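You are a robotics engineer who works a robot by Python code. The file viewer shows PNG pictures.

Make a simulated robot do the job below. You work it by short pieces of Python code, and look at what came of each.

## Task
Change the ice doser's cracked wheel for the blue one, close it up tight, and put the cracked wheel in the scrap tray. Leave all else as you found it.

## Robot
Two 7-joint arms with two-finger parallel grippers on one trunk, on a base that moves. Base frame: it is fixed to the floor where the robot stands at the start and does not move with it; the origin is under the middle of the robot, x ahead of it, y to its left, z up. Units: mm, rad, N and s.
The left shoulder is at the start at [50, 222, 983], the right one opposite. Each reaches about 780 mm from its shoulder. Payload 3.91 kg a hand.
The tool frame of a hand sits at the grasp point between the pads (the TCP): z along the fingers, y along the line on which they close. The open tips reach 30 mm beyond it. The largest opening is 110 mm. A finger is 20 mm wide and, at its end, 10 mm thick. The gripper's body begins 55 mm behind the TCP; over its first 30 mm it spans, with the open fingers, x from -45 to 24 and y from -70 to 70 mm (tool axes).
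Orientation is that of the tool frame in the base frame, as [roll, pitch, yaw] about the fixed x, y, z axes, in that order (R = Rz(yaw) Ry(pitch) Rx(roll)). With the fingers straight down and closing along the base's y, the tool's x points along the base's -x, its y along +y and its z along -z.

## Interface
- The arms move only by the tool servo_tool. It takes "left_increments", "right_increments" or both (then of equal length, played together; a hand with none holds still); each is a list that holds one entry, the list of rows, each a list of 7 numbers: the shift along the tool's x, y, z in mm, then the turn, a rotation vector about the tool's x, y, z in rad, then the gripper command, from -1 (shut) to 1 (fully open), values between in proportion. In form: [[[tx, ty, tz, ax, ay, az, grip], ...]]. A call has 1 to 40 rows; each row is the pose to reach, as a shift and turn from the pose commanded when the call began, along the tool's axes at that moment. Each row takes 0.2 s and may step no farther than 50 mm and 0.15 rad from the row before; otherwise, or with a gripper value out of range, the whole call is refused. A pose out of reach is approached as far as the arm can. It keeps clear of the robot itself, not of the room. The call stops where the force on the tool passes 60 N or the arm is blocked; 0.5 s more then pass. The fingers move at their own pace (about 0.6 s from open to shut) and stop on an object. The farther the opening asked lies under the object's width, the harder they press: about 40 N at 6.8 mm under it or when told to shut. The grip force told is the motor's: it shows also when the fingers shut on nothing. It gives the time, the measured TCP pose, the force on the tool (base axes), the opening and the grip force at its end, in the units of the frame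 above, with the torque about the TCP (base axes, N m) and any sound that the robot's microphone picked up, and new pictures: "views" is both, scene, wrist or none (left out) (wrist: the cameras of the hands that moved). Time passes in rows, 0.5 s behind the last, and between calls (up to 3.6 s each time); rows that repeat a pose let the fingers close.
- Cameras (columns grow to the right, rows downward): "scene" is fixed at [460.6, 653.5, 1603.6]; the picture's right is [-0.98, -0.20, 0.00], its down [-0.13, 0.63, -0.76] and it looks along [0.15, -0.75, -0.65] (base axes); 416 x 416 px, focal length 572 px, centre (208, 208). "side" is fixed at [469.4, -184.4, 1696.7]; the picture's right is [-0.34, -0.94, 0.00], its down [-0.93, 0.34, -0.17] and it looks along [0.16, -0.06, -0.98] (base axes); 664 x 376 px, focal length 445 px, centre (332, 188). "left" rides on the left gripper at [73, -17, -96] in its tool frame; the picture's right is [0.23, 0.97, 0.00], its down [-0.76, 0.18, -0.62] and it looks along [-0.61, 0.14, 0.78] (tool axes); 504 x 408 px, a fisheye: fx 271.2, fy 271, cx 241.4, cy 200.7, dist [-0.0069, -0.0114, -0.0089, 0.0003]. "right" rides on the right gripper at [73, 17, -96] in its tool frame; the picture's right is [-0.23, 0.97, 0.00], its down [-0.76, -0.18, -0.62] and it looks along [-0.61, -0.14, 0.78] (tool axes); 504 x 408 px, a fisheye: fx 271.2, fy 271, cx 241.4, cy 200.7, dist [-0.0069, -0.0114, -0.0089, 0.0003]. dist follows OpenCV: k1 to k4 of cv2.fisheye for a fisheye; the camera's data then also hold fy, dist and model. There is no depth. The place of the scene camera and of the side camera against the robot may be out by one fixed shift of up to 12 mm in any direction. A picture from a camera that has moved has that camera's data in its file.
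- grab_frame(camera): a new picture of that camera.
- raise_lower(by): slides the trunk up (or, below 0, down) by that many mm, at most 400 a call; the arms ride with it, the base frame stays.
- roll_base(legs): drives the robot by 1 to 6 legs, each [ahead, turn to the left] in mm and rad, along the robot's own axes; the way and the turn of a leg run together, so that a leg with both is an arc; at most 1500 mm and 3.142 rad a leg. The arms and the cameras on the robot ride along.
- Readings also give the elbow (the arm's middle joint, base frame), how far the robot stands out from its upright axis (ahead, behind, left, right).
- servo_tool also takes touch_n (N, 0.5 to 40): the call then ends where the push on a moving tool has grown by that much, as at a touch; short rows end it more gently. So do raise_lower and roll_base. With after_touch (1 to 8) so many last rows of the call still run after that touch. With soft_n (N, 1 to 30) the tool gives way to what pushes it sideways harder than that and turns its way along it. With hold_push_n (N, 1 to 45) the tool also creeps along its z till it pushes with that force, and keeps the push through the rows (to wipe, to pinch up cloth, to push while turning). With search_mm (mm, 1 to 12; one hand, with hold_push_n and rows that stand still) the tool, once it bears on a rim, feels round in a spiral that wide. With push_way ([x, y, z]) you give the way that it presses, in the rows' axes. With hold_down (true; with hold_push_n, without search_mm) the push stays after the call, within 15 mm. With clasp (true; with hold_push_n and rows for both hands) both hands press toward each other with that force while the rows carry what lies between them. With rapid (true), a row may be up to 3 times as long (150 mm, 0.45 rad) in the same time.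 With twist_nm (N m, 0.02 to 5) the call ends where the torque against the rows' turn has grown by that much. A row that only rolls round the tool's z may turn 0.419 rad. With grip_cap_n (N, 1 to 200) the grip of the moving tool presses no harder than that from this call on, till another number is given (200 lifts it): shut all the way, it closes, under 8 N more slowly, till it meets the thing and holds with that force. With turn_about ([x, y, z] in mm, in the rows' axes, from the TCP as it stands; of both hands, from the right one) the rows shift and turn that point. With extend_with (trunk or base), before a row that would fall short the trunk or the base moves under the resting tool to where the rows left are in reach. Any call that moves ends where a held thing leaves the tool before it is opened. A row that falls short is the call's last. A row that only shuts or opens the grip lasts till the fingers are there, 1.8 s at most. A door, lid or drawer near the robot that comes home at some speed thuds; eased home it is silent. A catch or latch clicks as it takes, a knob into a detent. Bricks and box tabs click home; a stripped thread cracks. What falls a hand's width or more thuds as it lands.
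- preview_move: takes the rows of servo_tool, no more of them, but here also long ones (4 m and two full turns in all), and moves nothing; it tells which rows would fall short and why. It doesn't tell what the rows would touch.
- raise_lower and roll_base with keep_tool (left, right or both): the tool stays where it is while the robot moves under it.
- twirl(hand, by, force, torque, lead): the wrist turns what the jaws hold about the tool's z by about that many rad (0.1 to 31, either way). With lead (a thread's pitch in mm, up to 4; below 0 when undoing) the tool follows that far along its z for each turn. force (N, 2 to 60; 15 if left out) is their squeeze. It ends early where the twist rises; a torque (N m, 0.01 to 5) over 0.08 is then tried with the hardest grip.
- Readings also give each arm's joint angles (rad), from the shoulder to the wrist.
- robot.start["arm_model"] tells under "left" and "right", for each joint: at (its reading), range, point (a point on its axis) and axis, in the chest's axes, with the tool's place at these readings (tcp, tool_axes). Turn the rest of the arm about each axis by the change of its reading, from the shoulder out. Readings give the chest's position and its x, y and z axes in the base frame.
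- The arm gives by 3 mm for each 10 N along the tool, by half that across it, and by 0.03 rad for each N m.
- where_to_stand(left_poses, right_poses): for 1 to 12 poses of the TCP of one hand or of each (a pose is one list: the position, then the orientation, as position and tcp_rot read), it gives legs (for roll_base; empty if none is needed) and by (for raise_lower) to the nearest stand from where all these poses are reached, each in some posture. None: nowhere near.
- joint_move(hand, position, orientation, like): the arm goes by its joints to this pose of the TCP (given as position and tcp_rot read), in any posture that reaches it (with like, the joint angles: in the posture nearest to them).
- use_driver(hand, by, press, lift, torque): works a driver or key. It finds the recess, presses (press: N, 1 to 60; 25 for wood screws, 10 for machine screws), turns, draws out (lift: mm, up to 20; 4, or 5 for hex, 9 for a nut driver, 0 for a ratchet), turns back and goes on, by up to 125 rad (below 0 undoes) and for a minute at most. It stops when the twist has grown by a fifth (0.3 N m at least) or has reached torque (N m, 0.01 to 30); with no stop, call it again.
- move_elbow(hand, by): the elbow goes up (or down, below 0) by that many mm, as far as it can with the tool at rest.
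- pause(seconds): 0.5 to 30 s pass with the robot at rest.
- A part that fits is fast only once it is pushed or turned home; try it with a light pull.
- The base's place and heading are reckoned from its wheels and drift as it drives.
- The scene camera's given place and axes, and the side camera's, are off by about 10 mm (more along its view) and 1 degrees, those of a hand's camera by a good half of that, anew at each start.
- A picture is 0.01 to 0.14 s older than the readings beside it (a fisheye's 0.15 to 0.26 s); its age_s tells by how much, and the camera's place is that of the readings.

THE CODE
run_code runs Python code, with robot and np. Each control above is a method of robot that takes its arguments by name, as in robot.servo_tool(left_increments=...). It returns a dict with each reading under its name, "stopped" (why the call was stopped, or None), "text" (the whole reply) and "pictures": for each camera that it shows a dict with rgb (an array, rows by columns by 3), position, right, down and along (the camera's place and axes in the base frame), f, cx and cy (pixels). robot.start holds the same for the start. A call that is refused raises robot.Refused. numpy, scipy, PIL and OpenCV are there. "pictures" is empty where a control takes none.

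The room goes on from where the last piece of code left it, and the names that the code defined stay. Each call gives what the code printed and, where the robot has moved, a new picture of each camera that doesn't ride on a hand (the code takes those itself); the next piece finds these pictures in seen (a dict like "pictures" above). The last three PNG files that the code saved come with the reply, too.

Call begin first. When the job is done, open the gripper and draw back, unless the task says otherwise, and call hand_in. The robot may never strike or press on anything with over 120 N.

Request:
begin()

```text
The code runs in /workdir/runs/start0.
time_s: 0.0
left_position: [341.4, 17.4, 1022.0]
left_tcp_rot: [-3.141, 0.002, -3.141]
left_force: [-0.1, -0.2, 0.7]
left_torque: [0.02, 0.01, 0.01]
left_gripper_width: 110.2
left_gripper_force: 0.1
left_joint angles: [1.915, 0.251, -1.18, 1.669, -1.157, 1.984, -1.569]
left_elbow: [321.0, 279.2, 1088.2]
right_position: [349.9, -258.9, 1019.4]
right_tcp_rot: [-3.14, 0.0, 3.141]
right_force: [-0.8, 1.6, -0.6]
right_torque: [0.01, 0.02, -0.03]
right_gripper_width: 110.0
right_gripper_force: 0.0
right_joint angles: [2.14, 1.012, -1.471, 1.881, -1.068, 2.011, -2.143]
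right_elbow: [192.1, -466.2, 1079.1]
trunk travel left (down, up): [-225.0, 257.0]
robot x, y, heading: [-2.2, 0.0, -0.0]
stands out: [397.0, 293.0, 341.0, 528.0]
chest position: [-0.4, -0.0, 982.6]
chest axes: [[1.0, 0.0, 0.0], [0.0, 1.0, 0.0], [0.0, 0.0, 1.0]]
at 0 s; pictures: scene, side
```

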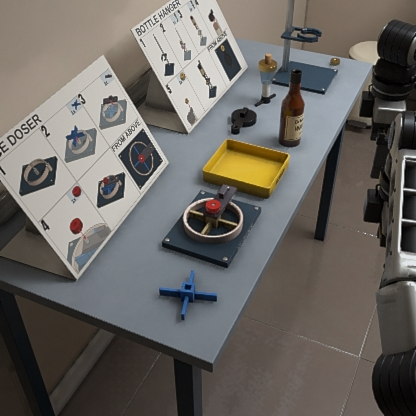

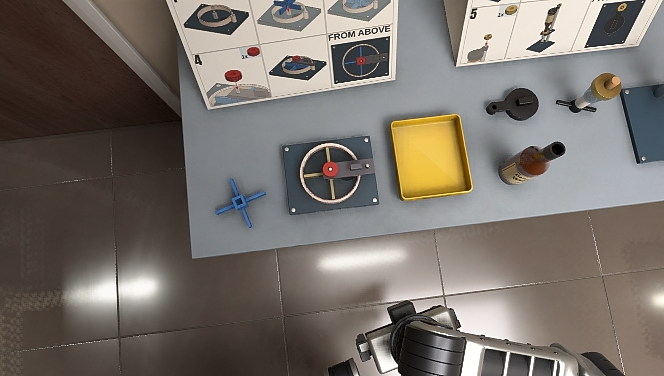

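```python
import cv2, json
from PIL import Image
s=robot.start
print(s.keys())
for k,v in s.items():
    if k not in('pictures','text'): print(k,v)
for k,p in s['pictures'].items():
    print(k,{a:b for a,b in p.items() if a!='rgb'})
def save(img,name,box=None,sc=1):
    if box: img=img[box[1]:box[3],box[0]:box[2]]
    if sc!=1: img=cv2.resize(img,None,fx=sc,fy=sc,interpolation=cv2.INTER_CUBIC)
    Image.fromarray(img).save(name)
save(s['pictures']['scene']['rgb'],'a.png',(0,40,290,340),4)
save(s['pictures']['side']['rgb'],'b.png',(170,0,490,260),4)
```

```text
dict_keys(['stopped', 'text', 'time_s', 'left_position', 'left_tcp_rot', 'left_force', 'left_torque', 'left_gripper_width', 'left_gripper_force', 'left_joint angles', 'left_elbow', 'right_position', 'right_tcp_rot', 'right_force', 'right_torque', 'right_gripper_width', 'right_gripper_force', 'right_joint angles', 'right_elbow', 'trunk travel left (down, up)', 'robot x, y, heading', 'stands out', 'chest position', 'chest axes', 'pictures', 'arm_model'])
stopped None
time_s 0.0
left_position [341.4, 17.4, 1022.0]
left_tcp_rot [-3.141, 0.002, -3.141]
left_force [-0.1, -0.2, 0.7]
left_torque [0.02, 0.01, 0.01]
left_gripper_width 110.2
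left_gripper_force 0.1
left_joint angles [1.915, 0.251, -1.18, 1.669, -1.157, 1.984, -1.569]
left_elbow [321.0, 279.2, 1088.2]
right_position [349.9, -258.9, 1019.4]
right_tcp_rot [-3.14, 0.0, 3.141]
right_force [-0.8, 1.6, -0.6]
right_torque [0.01, 0.02, -0.03]
right_gripper_width 110.0
right_gripper_force 0.0
right_joint angles [2.14, 1.012, -1.471, 1.881, -1.068, 2.011, -2.143]
right_elbow [192.1, -466.2, 1079.1]
trunk travel left (down, up) [-225.0, 257.0]
robot x, y, heading [-2.2, 0.0, -0.0]
stands out [397.0, 293.0, 341.0, 528.0]
chest position [-0.4, -0.0, 982.6]
chest axes [[1.0, 0.0, 0.0], [0.0, 1.0, 0.0], [0.0, 0.0, 1.0]]
arm_model {'left': {'at': [1.91428, 0.25185, -1.17932, 1.66906, -1.15768, 1.98514, -1.5687], 'range': [[-1.15192, 2.96706], [-0.40143, 2.56563], [-2.56563, 2.56563], [0.03491, 2.51327], [-2.86234, 2.86234], [-2.00713, 2.00713], [-3.00197, 3.00197]], 'point': [[50.0, 157.8, 0.0], [50.0, 222.2, 0.0], [131.4, 244.5, 29.1], [323.2, 278.5, 105.8], [341.3, 197.3, 150.2], [341.0, 18.1, 229.1], [341.0, 18.1, 174.1]], 'axis': [[0.0, -1.0, 0.0], [-0.3367, 0.0, 0.9416], [-0.9119, -0.2492, -0.3261], [0.4008, -0.3695, -0.8383], [0.0015, 0.9153, -0.4027], [1.0, -0.0017, 0.0], [0.0, 0.0001, 1.0]], 'slides': [False, False, False, False, False, False, False], 'tcp': [341.0, 18.1, 39.1], 'tool_axes': [[-1.0, -0.0005, 0.0], [-0.0005, 1.0, -0.0001], [0.0, -0.0001, -1.0]]}, 'right': {'at': [2.13942, 1.01264, -1.47166, 1.88094, -1.06867, 2.00992, -2.14326], 'range': [[-1.15192, 2.96706], [-0.40143, 2.56563], [-2.56563, 2.56563], [0.03491, 2.51327], [-2.86234, 2.86234], [-2.00713, 2.00713], [-3.00197, 3.00197]], 'point': [[50.0, -157.8, 0.0], [50.0, -222.2, 0.0], [89.8, -298.0, 25.5], [196.0, -464.1, 95.6], [253.7, -407.0, 143.5], [349.7, -258.0, 226.8], [349.7, -258.0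, 171.8]], 'axis': [[0.0, -1.0, 0.0], [0.5385, 0.0, -0.8426], [0.4462, -0.8483, 0.2852], [-0.6066, -0.0524, 0.7933], [0.4904, 0.7607, 0.4253], [-0.8404, 0.5419, -0.0001], [0.0002, 0.0001, -1.0]], 'slides': [False, False, False, False, False, False, False], 'tcp': [349.7, -258.0, 36.8], 'tool_axes': [[-1.0, 0.0002, -0.0002], [0.0002, 1.0, 0.0001], [0.0002, 0.0001, -1.0]]}}
scene {'position': array([ 460.6,  653.5, 1603.6]), 'right': array([-0.9793, -0.2025,  0.    ]), 'down': array([-0.1312,  0.6345, -0.7617]), 'along': array([ 0.1542, -0.7459, -0.648 ]), 'f': 571.5, 'cx': 208.0, 'cy': 208.0, 'age_s': 0.08}
right {'position': array([ 275. , -242.2, 1115.2]), 'right': array([ 2.276e-01,  9.738e-01, -3.000e-04]), 'down': array([ 0.7611, -0.1777,  0.6238]), 'along': array([ 0.6074, -0.1423, -0.7816]), 'f': 271.2, 'cx': 241.4, 'cy': 200.7, 'fy': 271.0, 'dist': array([-0.0069, -0.0114, -0.0089,  0.0003]), 'model': 'fisheye', 'age_s': 0.185}
left {'position': array([ 266.5,    1.2, 1117. ]), 'right': array([-2.279e-01,  9.737e-01, -7.000e-04]), 'down': array([0.7609, 0.1785, 0.6238]), 'along': array([ 0.6074,  0.1416, -0.7816]), 'f': 271.2, 'cx': 241.4, 'cy': 200.7, 'fy': 271.0, 'dist': array([-0.0069, -0.0114, -0.0089,  0.0003]), 'model': 'fisheye', 'age_s': 0.183}
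side {'position': array([ 469.4, -184.4, 1696.7]), 'right': array([-0.342 , -0.9397,  0.    ]), 'down': array([-0.9255,  0.3368, -0.1734]), 'along': array([ 0.1629, -0.0593, -0.9849]), 'f': 445.4, 'cx': 332.0, 'cy': 188.0, 'age_s': 0.074}
at 0 s; pictures: a.png, b.png
```

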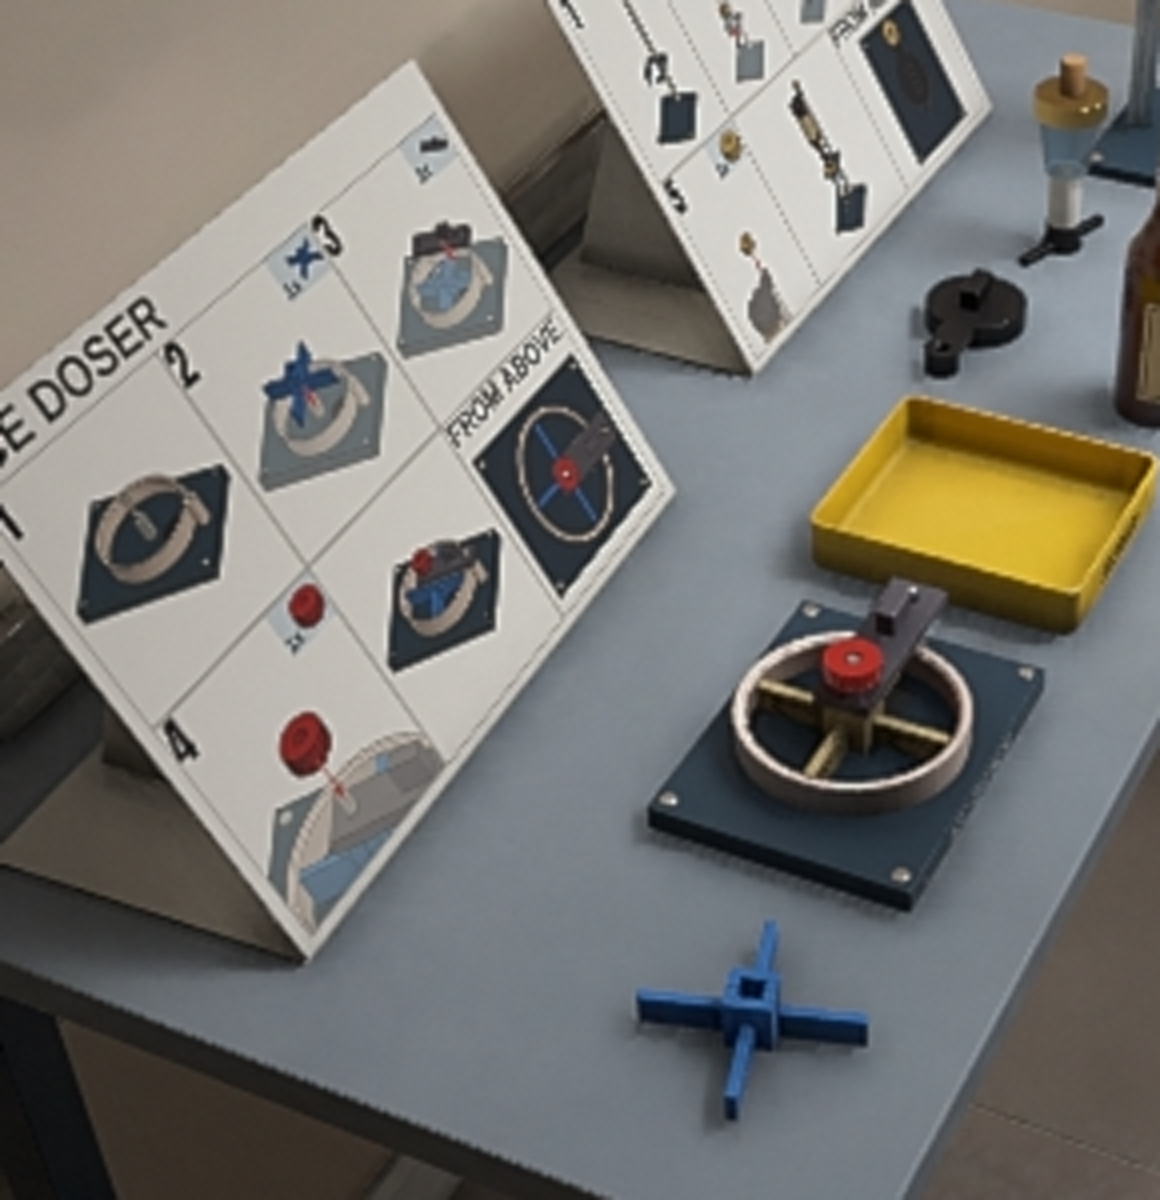

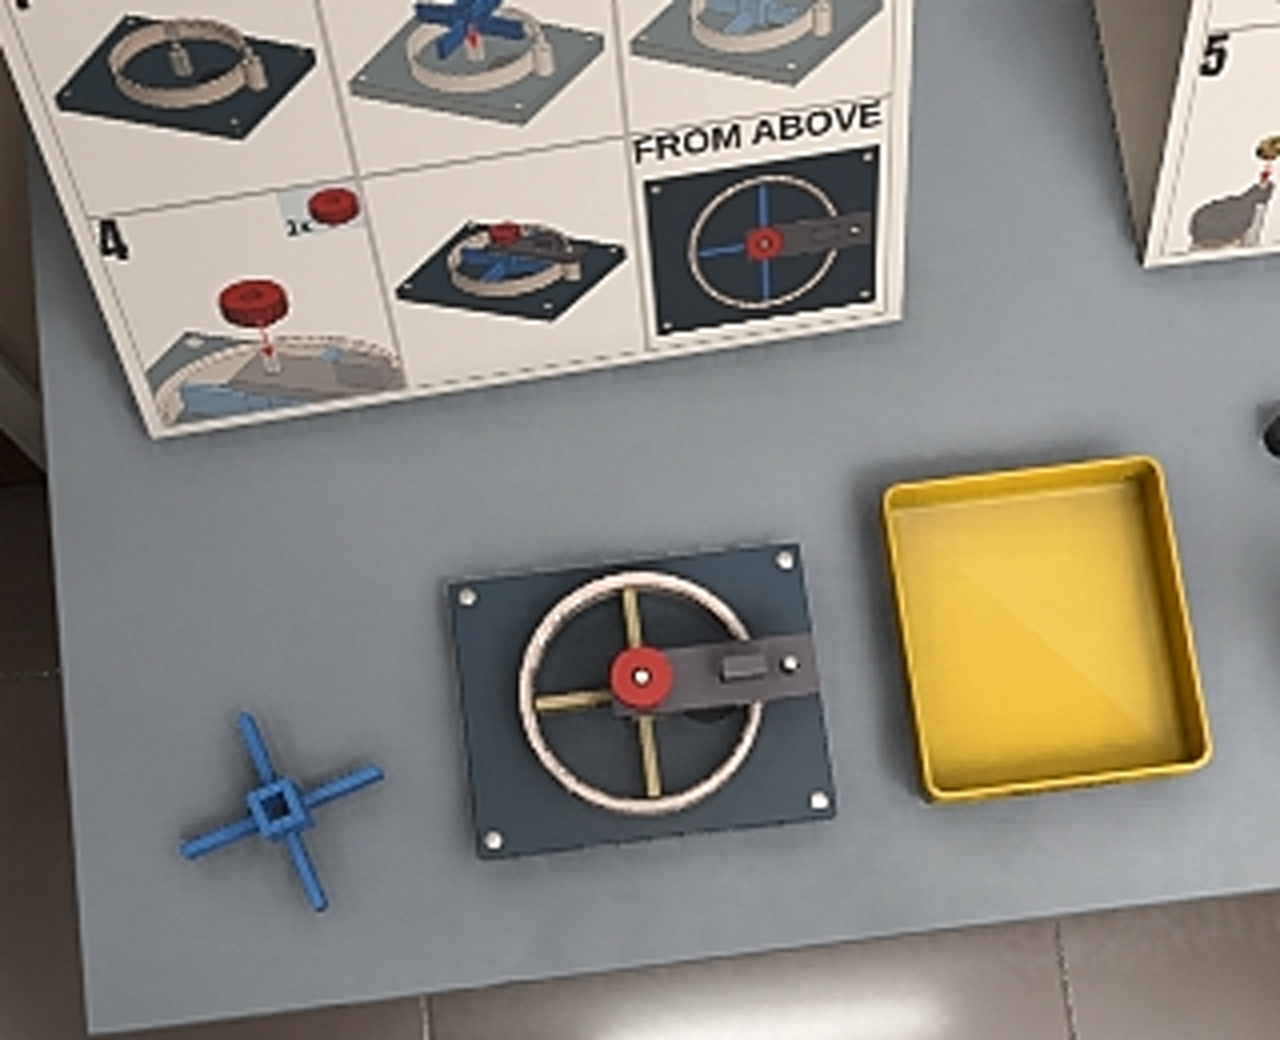

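```python
from scipy.spatial.transform import Rotation as Rot
def ray(p,u,v):
    if p.get('model')=='fisheye':
        K=np.array([[p['f'],0,p['cx']],[0,p['fy'],p['cy']],[0,0,1]])
        x,y=cv2.fisheye.undistortPoints(np.array([[[u,v]]],float),K,np.array(p['dist'],float))[0,0]
    else:
        x,y=(u-p['cx'])/p['f'],(v-p['cy'])/p['f']
    d=x*np.array(p['right'])+y*np.array(p['down'])+np.array(p['along'])
    return np.array(p['position'],float),d/np.linalg.norm(d)
def proj(p,X):
    X=np.atleast_2d(np.array(X,float))-np.array(p['position'])
    c=np.stack([X@np.array(p['right']),X@np.array(p['down']),X@np.array(p['along'])],1)
    if p.get('model')=='fisheye':
        r=np.hypot(c[:,0],c[:,1]);th=np.arctan2(r,c[:,2]);k=p['dist']
        td=th*(1+k[0]*th**2+k[1]*th**4+k[2]*th**6+k[3]*th**8)
        r=np.maximum(r,1e-9)
        return np.stack([p['cx']+p['f']*td*c[:,0]/r,p['cy']+p['fy']*td*c[:,1]/r],1)
    return np.stack([p['cx']+p['f']*c[:,0]/c[:,2],p['cy']+p['f']*c[:,1]/c[:,2]],1)
def tri(*obs):
    A=np.zeros((3,3));b=np.zeros(3);rs=[]
    for p,u,v in obs:
        o,d=ray(p,u,v);M=np.eye(3)-np.outer(d,d);A+=M;b+=M@o;rs.append((o,M))
    X=np.linalg.solve(A,b)
    return X.round(1),[round(float(np.linalg.norm(M@(X-o))),1) for o,M in rs]
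def onz(p,u,v,z):
    o,d=ray(p,u,v);return (o+d*(z-o[2])/d[2]).round(1)
sc=s['pictures']['scene'];sd=s['pictures']['side']
def A(u,v):return (sc,(u+.5)/4-.5,40+(v+.5)/4-.5)
def B(u,v):return (sd,170+(u+.5)/4-.5,(v+.5)/4-.5)
for n,a,b in [('nut',(853,658),(641,677)),('pin',(912,592),(790,662)),('blue',(752,987),(274,803)),('sFL',(668,799),(467,597)),('sNL',(901,875),(493,840)),('sNR',(1026,673),(819,800)),('sFR',(811,609),(785,560)),('trayFL',(815,520),(888,492)),('trayNL',(1080,595),(930,795)),('trayFR',(910,400),(1155,460)),('board',(305,960),(153,437)),('board2',(676,492),(902,318))]:
    print(n,tri(A(*a),B(*b)))
print(tri((sc,214,364),(sd,192,258)))
save(np.hstack([s['pictures']['left']['rgb'],s['pictures']['right']['rgb']]),'a.png',None,1.5)
```

```text
nut (array([ 642.5, -245.4,  836.4]), [6.6, 6.6])
pin (array([ 625.2, -318.6,  826.6]), [7.7, 7.7])
blue (array([652.7, -49.6, 793.3]), [7.6, 7.6])
sFL (array([ 726.5, -177.6,  781.9]), [6.1, 6.1])
sNL (array([ 598.6, -148. ,  781. ]), [7.1, 7.1])
sNR (array([ 559.4, -313.4,  783.5]), [7.9, 7.9])
sFR (array([ 686.1, -341.9,  786.4]), [6.8, 6.8])
trayFL (array([ 697. , -402.2,  804.6]), [7.3, 7.3])
trayNL (array([ 538.7, -364.5,  802.7]), [9.7, 9.7])
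trayFR (array([ 665.6, -540.4,  802.8]), [7.6, 7.6])
board (array([876.2, -45.7, 766.3]), [4.9, 4.9])
board2 (array([ 795.3, -452.7,  775. ]), [6.8, 6.8])
(array([576.6,  83.8, 756.3]), [8.9, 8.9])
at 0 s; pictures: a.png
```

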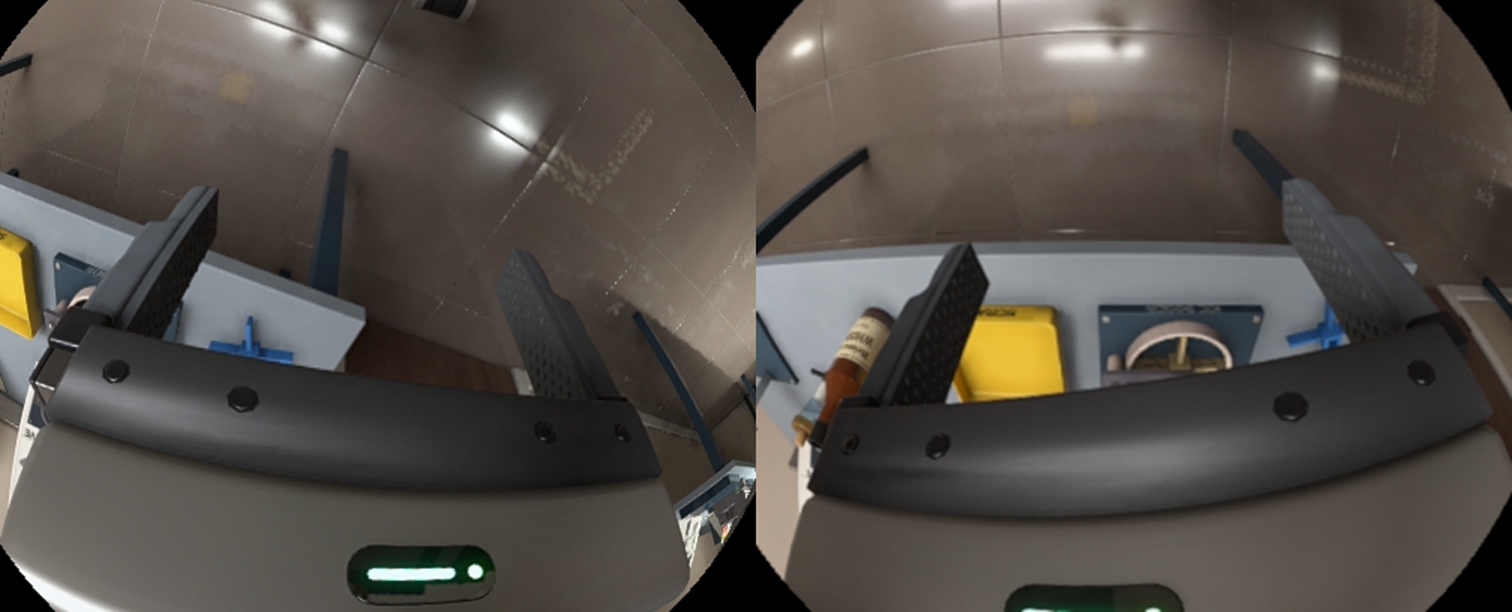

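```python
L=s['pictures']['left'];Rr=s['pictures']['right']
print('leg foot',onz(L,340/1.5,150/1.5,0),onz(Rr,(1240-756)/1.5,131/1.5,0),onz(sc,195,416,400))
print('wheel',onz(L,440/1.5,15/1.5,0),onz(L,440/1.5,15/1.5,60))
print('edge',onz(sd,192,258,765),onz(sd,660,208,765))
print('bottle top',tri((sc,297,70),(sd,558,149)))
print('board top',onz(sc,103,55,1000))
yaw=np.pi-0.235
print(robot.where_to_stand(right_poses=[[642,-245,850,np.pi,0,yaw],[652,-50,800,np.pi,0,yaw],[610,-450,850,np.pi,0,yaw],[642,-245,950,np.pi,0,yaw]]))
```

```text
leg foot [618.6  18.9   0. ] [620.8  30.4   0. ] [628.1 -10.4 400. ]
wheel [172.9 184.    0. ] [178.  174.2  60. ]
edge [584.4  81.6 765. ] [ 346.9 -875.4  765. ]
bottle top (array([ 513.6, -603.7,  977.3]), [8.0, 8.0])
board top [ 962.5 -540.7 1000. ]
{'stopped': None, 'text': 'legs: [[225.0, 0.0]]\nby: 0.0', 'legs': [[225.0, 0.0]], 'by': 0.0, 'pictures': {}}
at 0 s; pictures: scene, side
```

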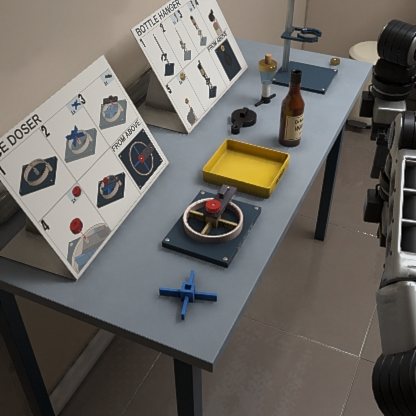

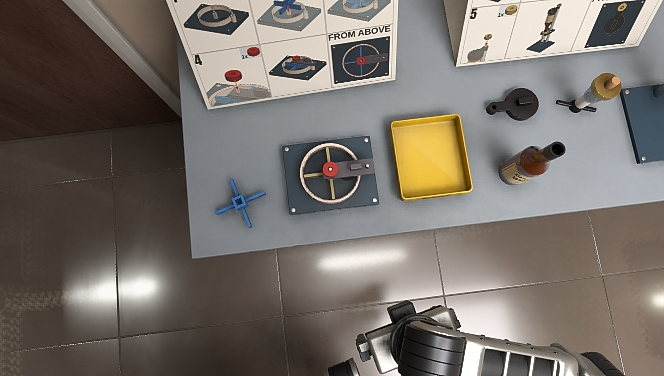

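```python
r=robot.raise_lower(by=90)
r=robot.roll_base(legs=[[0,-0.24],[190,0]])
print(r['text'])
```

```text
time_s: 4.3
left_position: [520.5, -109.0, 1111.4]
left_tcp_rot: [-3.142, 0.0, 2.901]
left_force: [-0.8, -1.2, 0.1]
left_torque: [0.0, -0.02, -0.02]
left_gripper_width: 110.2
left_gripper_force: 0.1
left_joint angles: [1.922, 0.25, -1.18, 1.662, -1.154, 1.988, -1.573]
left_elbow: [565.9, 147.1, 1177.3]
right_position: [464.3, -380.1, 1109.8]
right_tcp_rot: [-3.141, -0.001, 2.903]
right_force: [-0.2, 0.2, -0.5]
right_torque: [-0.01, -0.02, -0.02]
right_gripper_width: 110.0
right_gripper_force: 0.1
right_joint angles: [2.142, 1.009, -1.468, 1.873, -1.066, 2.016, -2.143]
right_elbow: [266.9, -542.7, 1166.2]
trunk travel left (down, up): [-312.0, 170.0]
robot x, y, heading: [184.2, -49.8, -0.242]
stands out: [397.0, 293.0, 341.0, 528.0]
chest position: [185.1, -45.3, 1069.9]
chest axes: [[0.9715, -0.237, -0.0002], [0.237, 0.9715, 0.0], [0.0002, -0.0001, 1.0]]
at 4 s; pictures: scene, side
```

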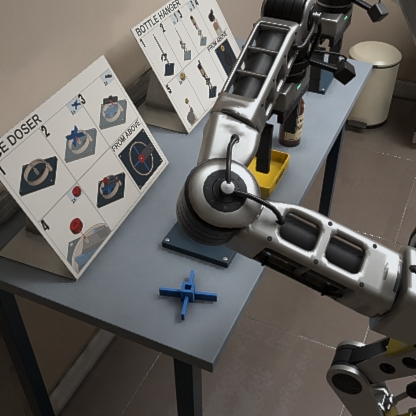

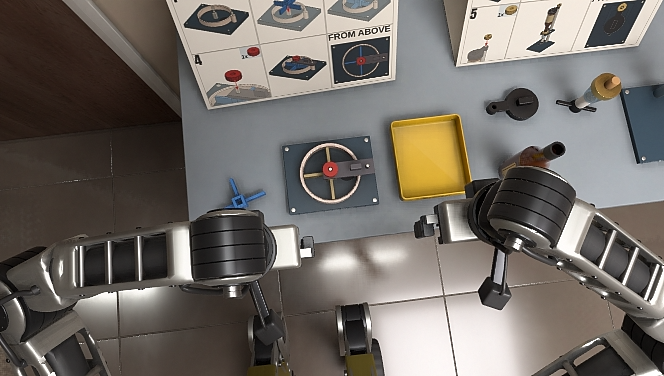

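```python
last=r
def Rm(e):return Rot.from_euler('xyz',e).as_matrix()
def pose(h,r=None):
    r=r or last
    return np.array(r[h+'_position'],float),Rm(r[h+'_tcp_rot'])
CMD={h:pose(h) for h in('left','right')}
GR={'left':1.0,'right':1.0}
def sync(h):CMD[h]=pose(h)
def brief(r,h):
    print(h,'t',r['time_s'],'pos',r[h+'_position'],'rot',r[h+'_tcp_rot'],'F',r[h+'_force'],'T',r[h+'_torque'],'w',r[h+'_gripper_width'],'gf',r[h+'_gripper_force'],'STOP' if r['stopped'] else '',r['stopped'] or '')
    for k in r:
        if 'sound' in k or 'heard' in k: print(k,r[k])
def rows_to(h,p,R,g,step,astep,hold=0):
    p0,R0=CMD[h]
    d=R0.T@(np.array(p,float)-p0);rv=Rot.from_matrix(R0.T@R).as_rotvec()
    n=int(max(1,np.ceil(np.linalg.norm(d)/step),np.ceil(np.linalg.norm(rv)/astep)))
    rows=[[*map(float,d*i/n),*map(float,rv*i/n),float(g)] for i in range(1,n+1)]
    return rows+[rows[-1]]*hold
def go(h,p=None,R=None,g=None,step=30,astep=0.1,hold=0,q=False,**kw):
    global last
    p=CMD[h][0] if p is None else np.array(p,float)
    R=CMD[h][1] if R is None else R
    if g is not None:GR[h]=g
    rows=rows_to(h,p,R,GR[h],step,astep,hold)
    assert len(rows)<=40,len(rows)
    r=robot.servo_tool(**{h+'_increments':[rows]},**kw);last=r
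    pm,Rmm=pose(h)
    if r['stopped'] or np.linalg.norm(pm-p)>6 or 'hold_push_n' in kw or 'soft_n' in kw:
        sync(h)
        if not r['stopped']: print('off target',(pm-p).round(1))
    else: CMD[h]=(p,R)
    if not q or r['stopped']:brief(r,h)
    return r
def prev(h,p,R):
    return robot.preview_move(**{h+'_increments':[rows_to(h,p,R,GR[h],45,0.14)]})['text']
def Rz(a):return Rot.from_euler('z',a).as_matrix()
HD=-0.238
nn=np.array([np.cos(HD),np.sin(HD),0]);ll=np.array([-np.sin(HD),np.cos(HD),0]);zz=np.array([0,0,1.])
def down(yaw=0,tilt=0):
    # yaw rel. to table; tilt>0 fingers point ahead
    return Rz(HD+yaw)@Rot.from_euler('y',-tilt).as_matrix()@np.diag([-1.,1,-1])
D0=np.array([642,-245,0.])
def T(a,b,z):return D0+a*nn+b*ll+z*zz
def toT(X):
    X=np.array(X,float)-D0;return np.array([X@nn,X@ll,X[2]]).round(1)
def grab(c):
    return robot.grab_frame(camera=c)['pictures'][c]
print(toT(CMD['left'][0]),toT(CMD['right'][0]))
print(prev('left',T(-150,400,1080),down()))
print(prev('right',T(0,0,950),down()))
```

```text
[-150.1  103.5 1111.4] [-140.8 -173.2 1109.8]
every row is in reach
every row is in reach
at 4 s; pictures: scene, side
```

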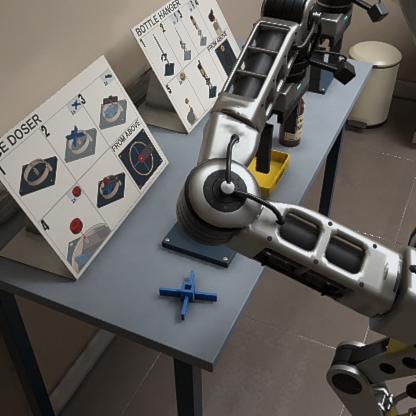

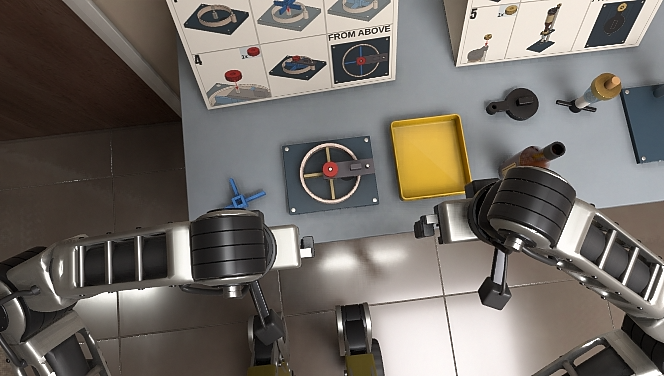

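```python
go('left',T(-170,420,1080),down())
go('right',T(0,0,1050),down())
go('right',T(0,0,930),down(),hold=2)
P={}
P['d1']=grab('right');save(P['d1']['rgb'],'a.png',None,2.5)
print(last['right_elbow'],last['right_joint angles'])
```

```text
left t 7.0 pos [577.4, 203.1, 1079.9] rot [-3.138, 0.001, 2.903] F [-0.7, -0.1, 0.5] T [0.04, -0.02, -0.01] w 110.2 gf 0.0  
right t 9.1 pos [643.2, -243.4, 1052.3] rot [-3.141, -0.003, 2.903] F [1.0, -0.8, -0.1] T [-0.02, -0.01, 0.0] w 110.0 gf 0.0  
right t 10.3 pos [640.6, -244.8, 928.5] rot [-3.141, -0.001, 2.903] F [-0.3, -0.3, -0.4] T [0.02, -0.03, -0.01] w 110.0 gf 0.1  
[422.5, -435.8, 1135.8] [1.831, 0.401, -1.784, 1.461, -1.321, 1.491, -2.117]
at 10 s; pictures: scene, side, a.png
```

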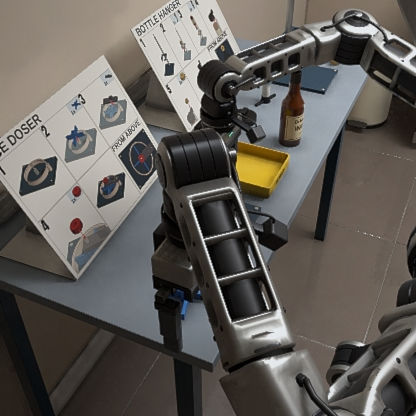

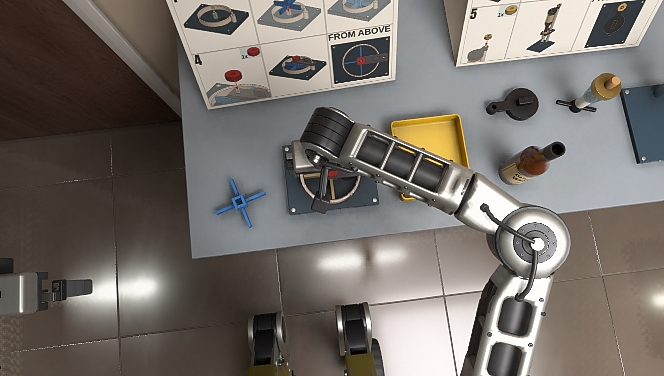

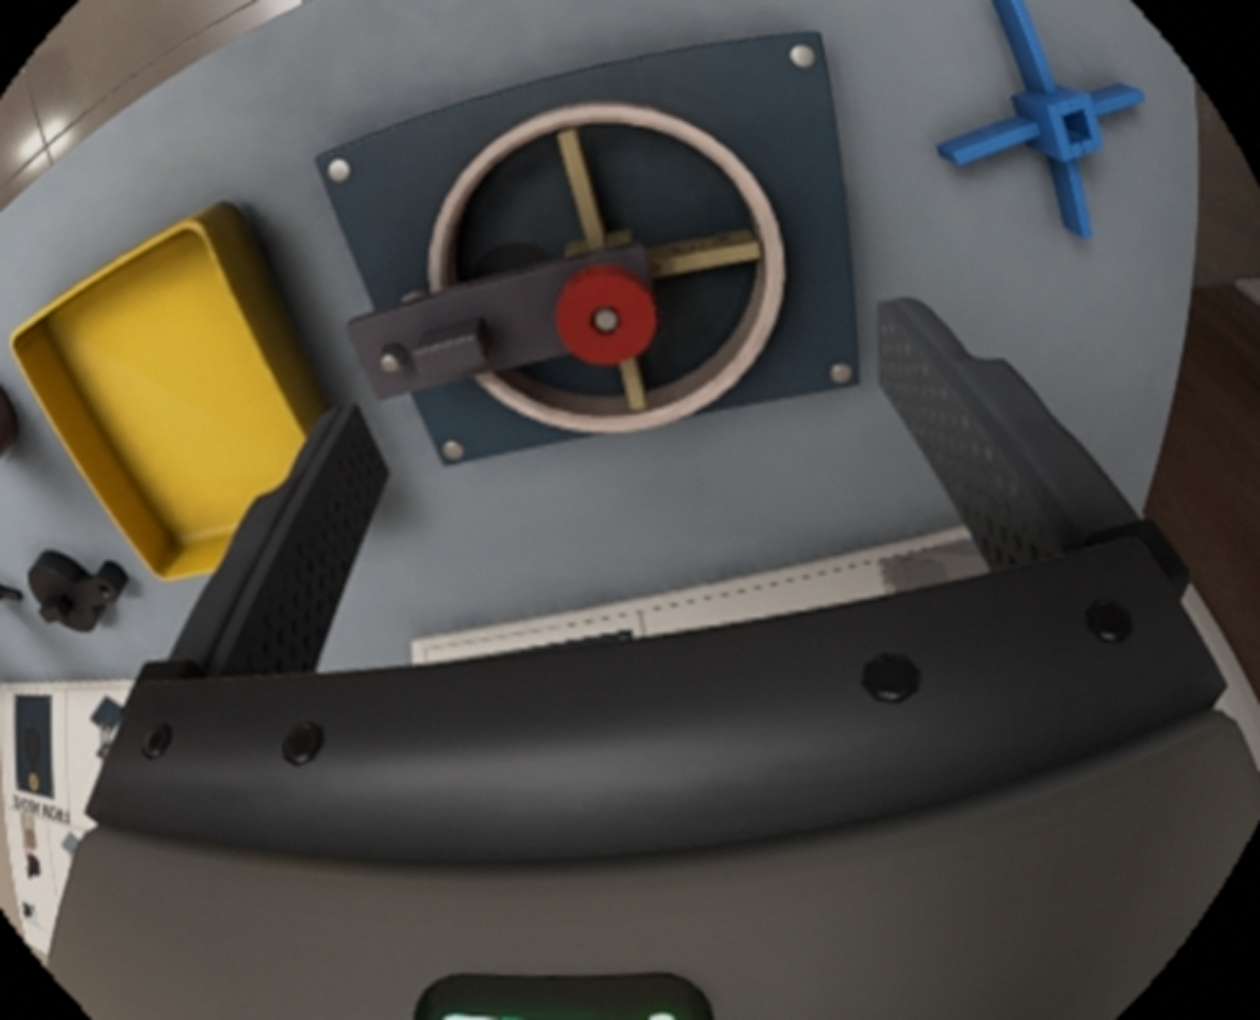

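```python
print(toT(tri(A(413,62),(sd,397,-70))[0]))
print(prev('right',T(120,50,1000),down(0,0.9)))
go('right',T(20,30,1020),down(0,0.3))
go('right',T(120,50,1000),down(0,0.9),hold=2)
P['b1']=grab('right');save(P['b1']['rgb'][::-1,::-1].copy(),'a.png',(40,140,470,408),3)
```

```text
[ 345.7 -152.1 1038. ]
every row is in reach
right t 11.7 pos [669.1, -221.2, 1018.6] rot [-3.141, 0.305, 2.902] F [0.3, -0.6, -0.3] T [-0.02, -0.01, -0.03] w 110.0 gf 0.0  
right t 13.6 pos [771.2, -225.0, 1000.1] rot [-3.14, 0.9, 2.907] F [-0.7, 0.0, -0.2] T [0.01, -0.02, 0.02] w 110.0 gf 0.1
at 14 s; pictures: scene, side, a.png
```

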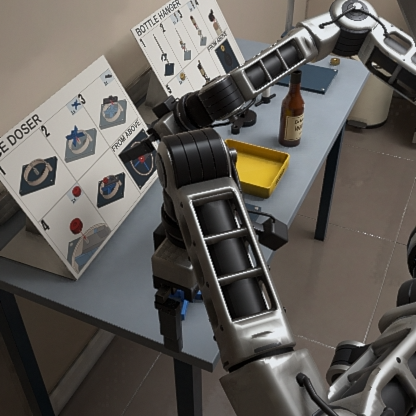

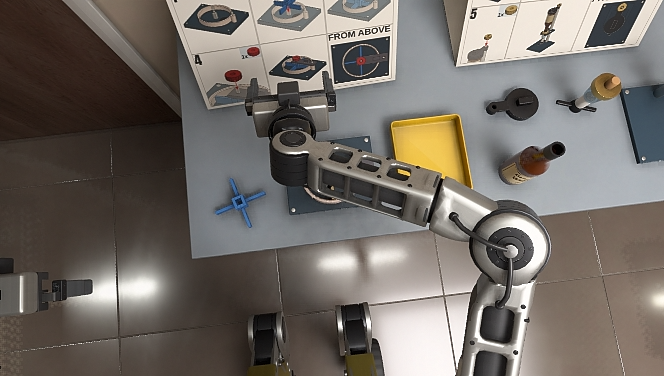

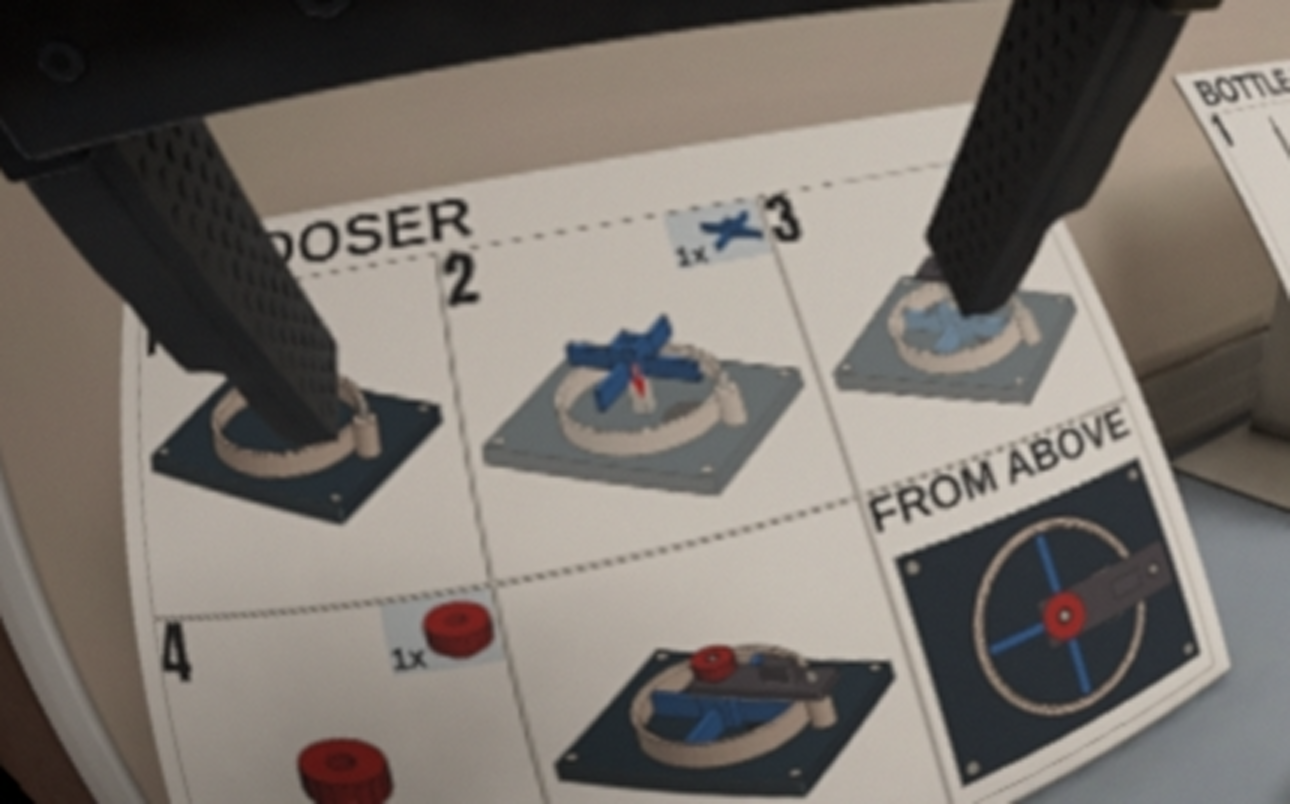

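```python
def shot(name,h='right'):
    r=robot.grab_frame(camera=h);p=r['pictures'][h]
    if h+'_position' in r: p['tcp']=pose(h,r)
    else: p['tcp']=pose(h)
    p['cmd']=CMD[h];p['h']=h
    P[name]=p;return p
go('right',T(20,20,980),down(0,0.4),q=True)
views=[('c0',(0,0,910),0,0),('c1',(10,0,900),0,0.6),('c2',(0,10,910),0.8,0.3),('c3',(0,10,910),1.5,0.0),('c4',(0,0,915),-0.8,0.3),('c5',(0,0,915),-1.5,0.0),('c6',(20,0,930),0,-0.3),('c7',(0,0,980),0,0)]
for n,p,y,t in views: print(n,prev('right',T(*p),down(y,t)))
print(robot.grab_frame(camera='right').keys())
```

```text
c0 every row is in reach
c1 every row is in reach
c2 every row is in reach
c3 right hand would fall short: row 9, 10, 11, 12 (row 9: joint 7 at its end (1 is at the shoulder); short by 8.0 mm and 0.157 rad; another posture of the arm reaches the last pose; with extend_with the robot looks for a place from which the rows are in reach)
c4 every row is in reach
c5 every row is in reach
c6 every row is in reach
c7 every row is in reach
dict_keys(['stopped', 'text', 'taken', 'pictures'])
at 15 s; pictures: scene, side
```

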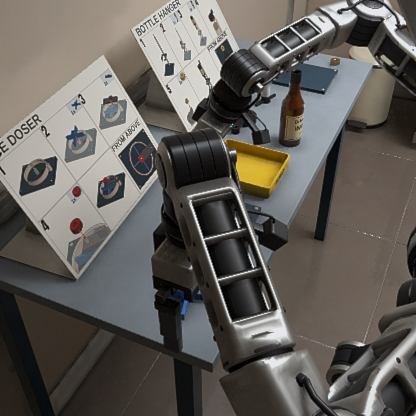

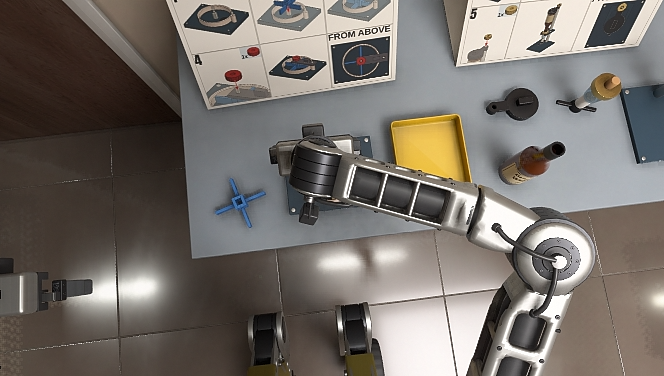

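```python
views=[('c0',(0,0,910),0,0),('c1',(10,0,900),0,0.6),('c2',(0,10,910),0.6,0.3),('c6',(20,0,930),0,-0.3),('c7',(0,0,980),0,0),('c4',(0,0,915),-0.8,0.3),('c5',(0,0,915),-1.57,0.0),('c8',(0,0,915),-2.4,0.0),('c9',(0,0,915),-3.1,0.0)]
for n,p,y,t in views:
    tx=prev('right',T(*p),down(y,t))
    if tx!='every row is in reach': print(n,tx);continue
    go('right',T(*p),down(y,t),hold=3,q=True);pp=shot(n)
    pm,Rr_=pp['tcp']
    print(n,(pm-CMD['right'][0]).round(1),Rot.from_matrix(Rr_@CMD['right'][1].T).as_rotvec().round(4),(Rr_.T@(pp['position']-pm)).round(1))
names=[v[0] for v in views if v[0] in P]
ims=[P[n]['rgb'][:290] for n in names]
while len(ims)%3:ims.append(ims[0]*0)
save(np.vstack([np.hstack(ims[i:i+3]) for i in range(0,len(ims),3)]),'a.png')
```

```text
c0 [ 1.   1.8 -1.2] [ 0.0023 -0.0016  0.0024] [ 72.1  15.6 -94.5]
c1 [ 2.5  1.4 -1.2] [-0.0002 -0.003  -0.0013] [ 72.7  15.2 -97.3]
c2 [2.3 0.1 1. ] [ 0.0009 -0.0007  0.0018] [ 74.1  17.9 -94.9]
c6 [ 0.4  1.6 -0.2] [-0.0002 -0.003  -0.0018] [ 71.7  17.5 -96.4]
c7 [0.9 0.5 0.2] [ 0.002  -0.0026 -0.0006] [ 71.6  17.1 -96.6]
c4 [ 0.3  0.3 -0.7] [ 0.0013 -0.0021  0.0002] [ 72.3  17.5 -97.4]
c5 [ 0.7  0.1 -0.8] [ 0.0031 -0.0001  0.0014] [ 72.9  18.1 -95.8]
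c8 [1.6 0.1 0.3] [-0.     -0.0012 -0.0016] [ 71.5  15.9 -96.4]
c9 [ 2.6 -0.4  0. ] [ 0.0004 -0.0011  0.0024] [ 71.5  16.1 -96.9]
at 34 s; pictures: scene, side, a.png
```

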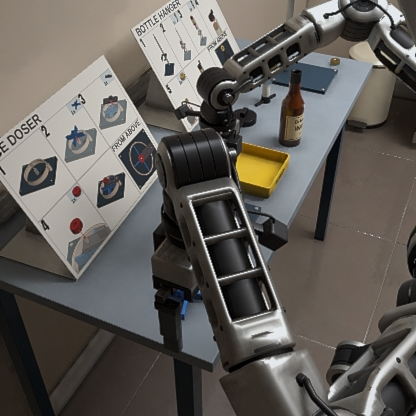

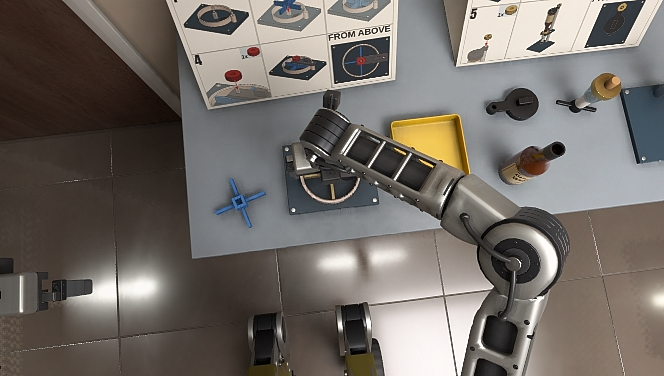

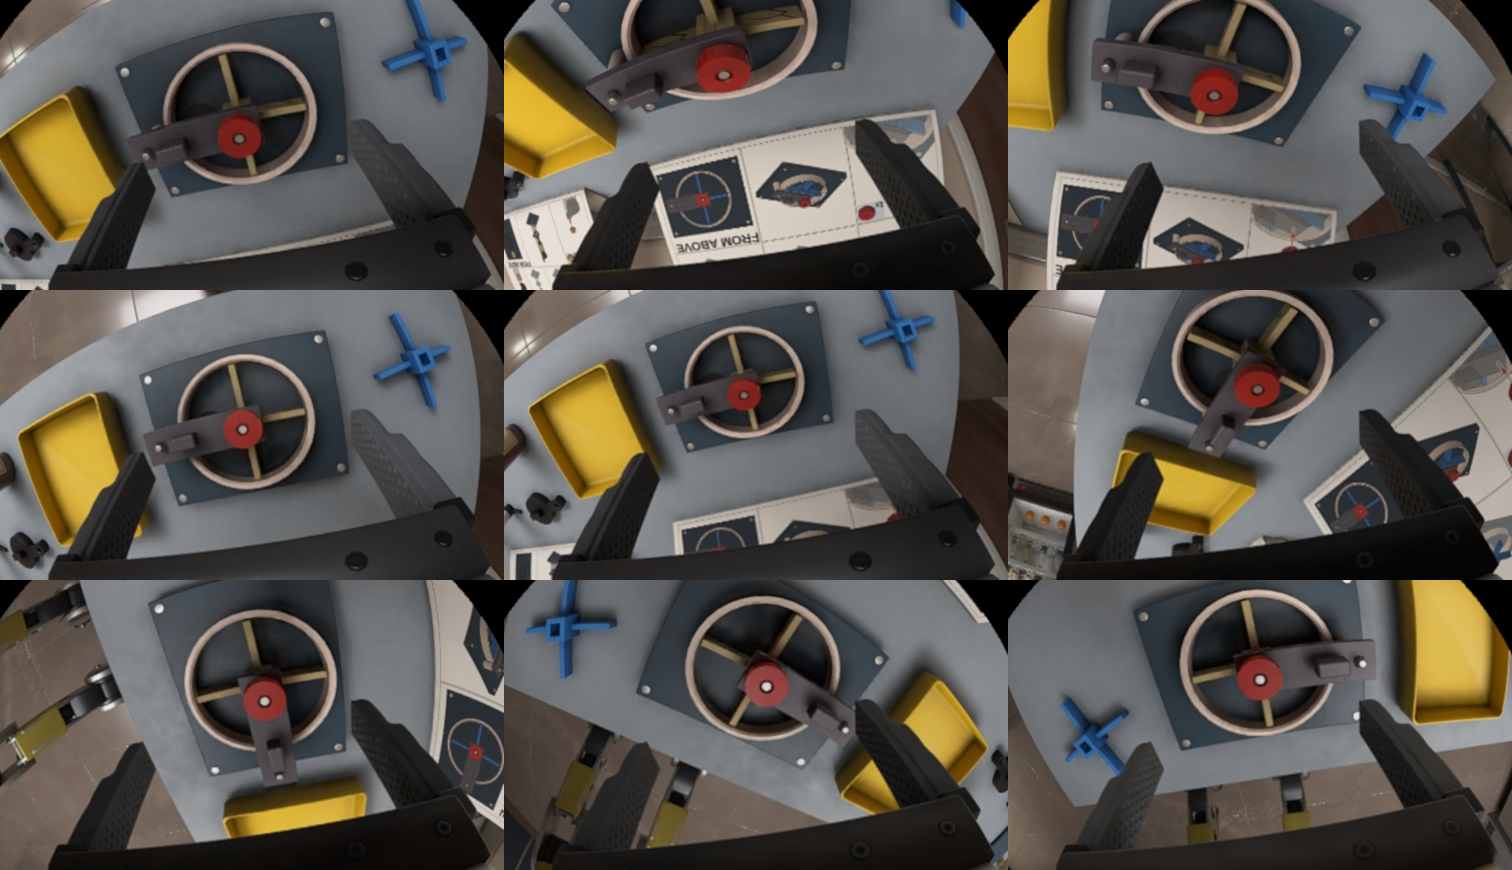

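```python
from scipy.optimize import least_squares
raw={'c0':dict(shaft=(239,138),pin=(148,157),sNL=(326,24),sNR=(124,72),sFR=(174,190),sFL=(340,159)),
'c1':dict(shaft=(724,75),pin=(612,101),sFR=(649,107),sFL=(838,65),sNR=(566,7)),
'c2':dict(shaft=(1214,96),pin=(1106,67),sFR=(1108,105),sFL=(1279,141),sNL=(1349,31)),
'c6':dict(shaft=(242,429),pin=(161,448),sNR=(147,380),sNL=(318,339),sFL=(341,468),sFR=(182,498)),
'c7':dict(shaft=(744,395),pin=(671,411),sNR=(653,348),sNL=(810,309),sFL=(826,418),sFR=(690,443)),
'c4':dict(shaft=(1257,389),pin=(1210,447),sNR=(1145,398),sFR=(1263,443),sFL=(1374,321)),
'c5':dict(shaft=(264,701),pin=(279,776),sNL=(159,608),sNR=(216,770),sFR=(339,747)),
'c8':dict(shaft=(766,686),pin=(845,730),sNL=(646,689),sNR=(800,762),sFR=(878,660)),
'c9':dict(shaft=(1260,680),pin=(1362,663),sFL=(1143,616),sNL=(1186,743),sNR=(1357,716))}
def refine(img,u,v,rad=7,ch=1,frac=0.45):
    g=img[...,ch].astype(float)
    for it in range(3):
        Y,X=np.mgrid[:g.shape[0],:g.shape[1]]
        d=np.hypot(X-u,Y-v);m=d<=rad
        bg=np.median(g[(d>rad-1)&(d<rad+1)]);pk=np.percentile(g[d<3],80)
        w=np.clip((g-bg)/(pk-bg),0,1)
        w=np.clip((w-frac+0.2)/0.4,0,1)*m
        u,v=(w*X).sum()/w.sum(),(w*Y).sum()/w.sum()
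    return u,v
OBS=[];tiles=[]
for n,d in raw.items():
    row=[]
    for k in ['shaft','pin','sNL','sNR','sFL','sFR']:
        if k not in d: row.append(np.zeros((126,126,3),np.uint8));continue
        u,v=d[k][0]%504,d[k][1]%290
        u,v=refine(P[n]['rgb'],u,v,ch=1,rad=7 if k!='pin' else 6);OBS.append((n,k,u,v))
        t=cv2.resize(cv2.getRectSubPix(P[n]['rgb'],(21,21),(u,v)),(126,126),interpolation=cv2.INTER_CUBIC);cv2.circle(t,(63,63),2,(0,255,0),-1);row.append(t)
    tiles.append(np.vstack(row))
save(np.hstack(tiles),'a.png')
# nominal mount
Rc=np.mean([P[n]['cmd'][1].T@np.stack([P[n]['right'],P[n]['down'],P[n]['along']],1) for n in raw],0)
Rc=Rot.from_matrix(Rc).as_matrix();tc=np.array([73,17,-96.])
print(Rc.round(4))
for n in raw:
    p=P[n];Rk=np.stack([p['right'],p['down'],p['along']],1)@Rc.T
    print(n,(p['position']-Rk@tc-p['cmd'][0]).round(1),Rot.from_matrix(Rk@p['cmd'][1].T).as_rotvec().round(4))
```

```text
[[-2.278e-01 -7.617e-01 -6.065e-01]
 [ 9.737e-01 -1.788e-01 -1.412e-01]
 [-9.000e-04 -6.227e-01  7.824e-01]]
c0 [ 1.4  0.2 -2.7] [ 0.0011 -0.0001  0.003 ]
c1 [ 1.5 -0.4 -0.1] [-0.0017 -0.001  -0.0018]
c2 [ 1.4  0.5 -0.3] [-0.0008 -0.0012  0.0016]
c6 [ 1.9  1.8 -0.1] [ 0.0004 -0.0049 -0.0027]
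c7 [2.1 0.4 0.6] [ 0.0045 -0.0012 -0.0018]
c4 [0.5 0.2 0.9] [-0.0009  0.0025  0.0003]
c5 [ 1.6  0.  -1.1] [ 0.0047  0.0002 -0.0005]
c8 [-0.3  0.4  0.8] [-0.     -0.0007 -0.0016]
c9 [1.4 1.  1. ] [ 0.0016 -0.0014  0.0008]
at 34 s; pictures: a.png
```

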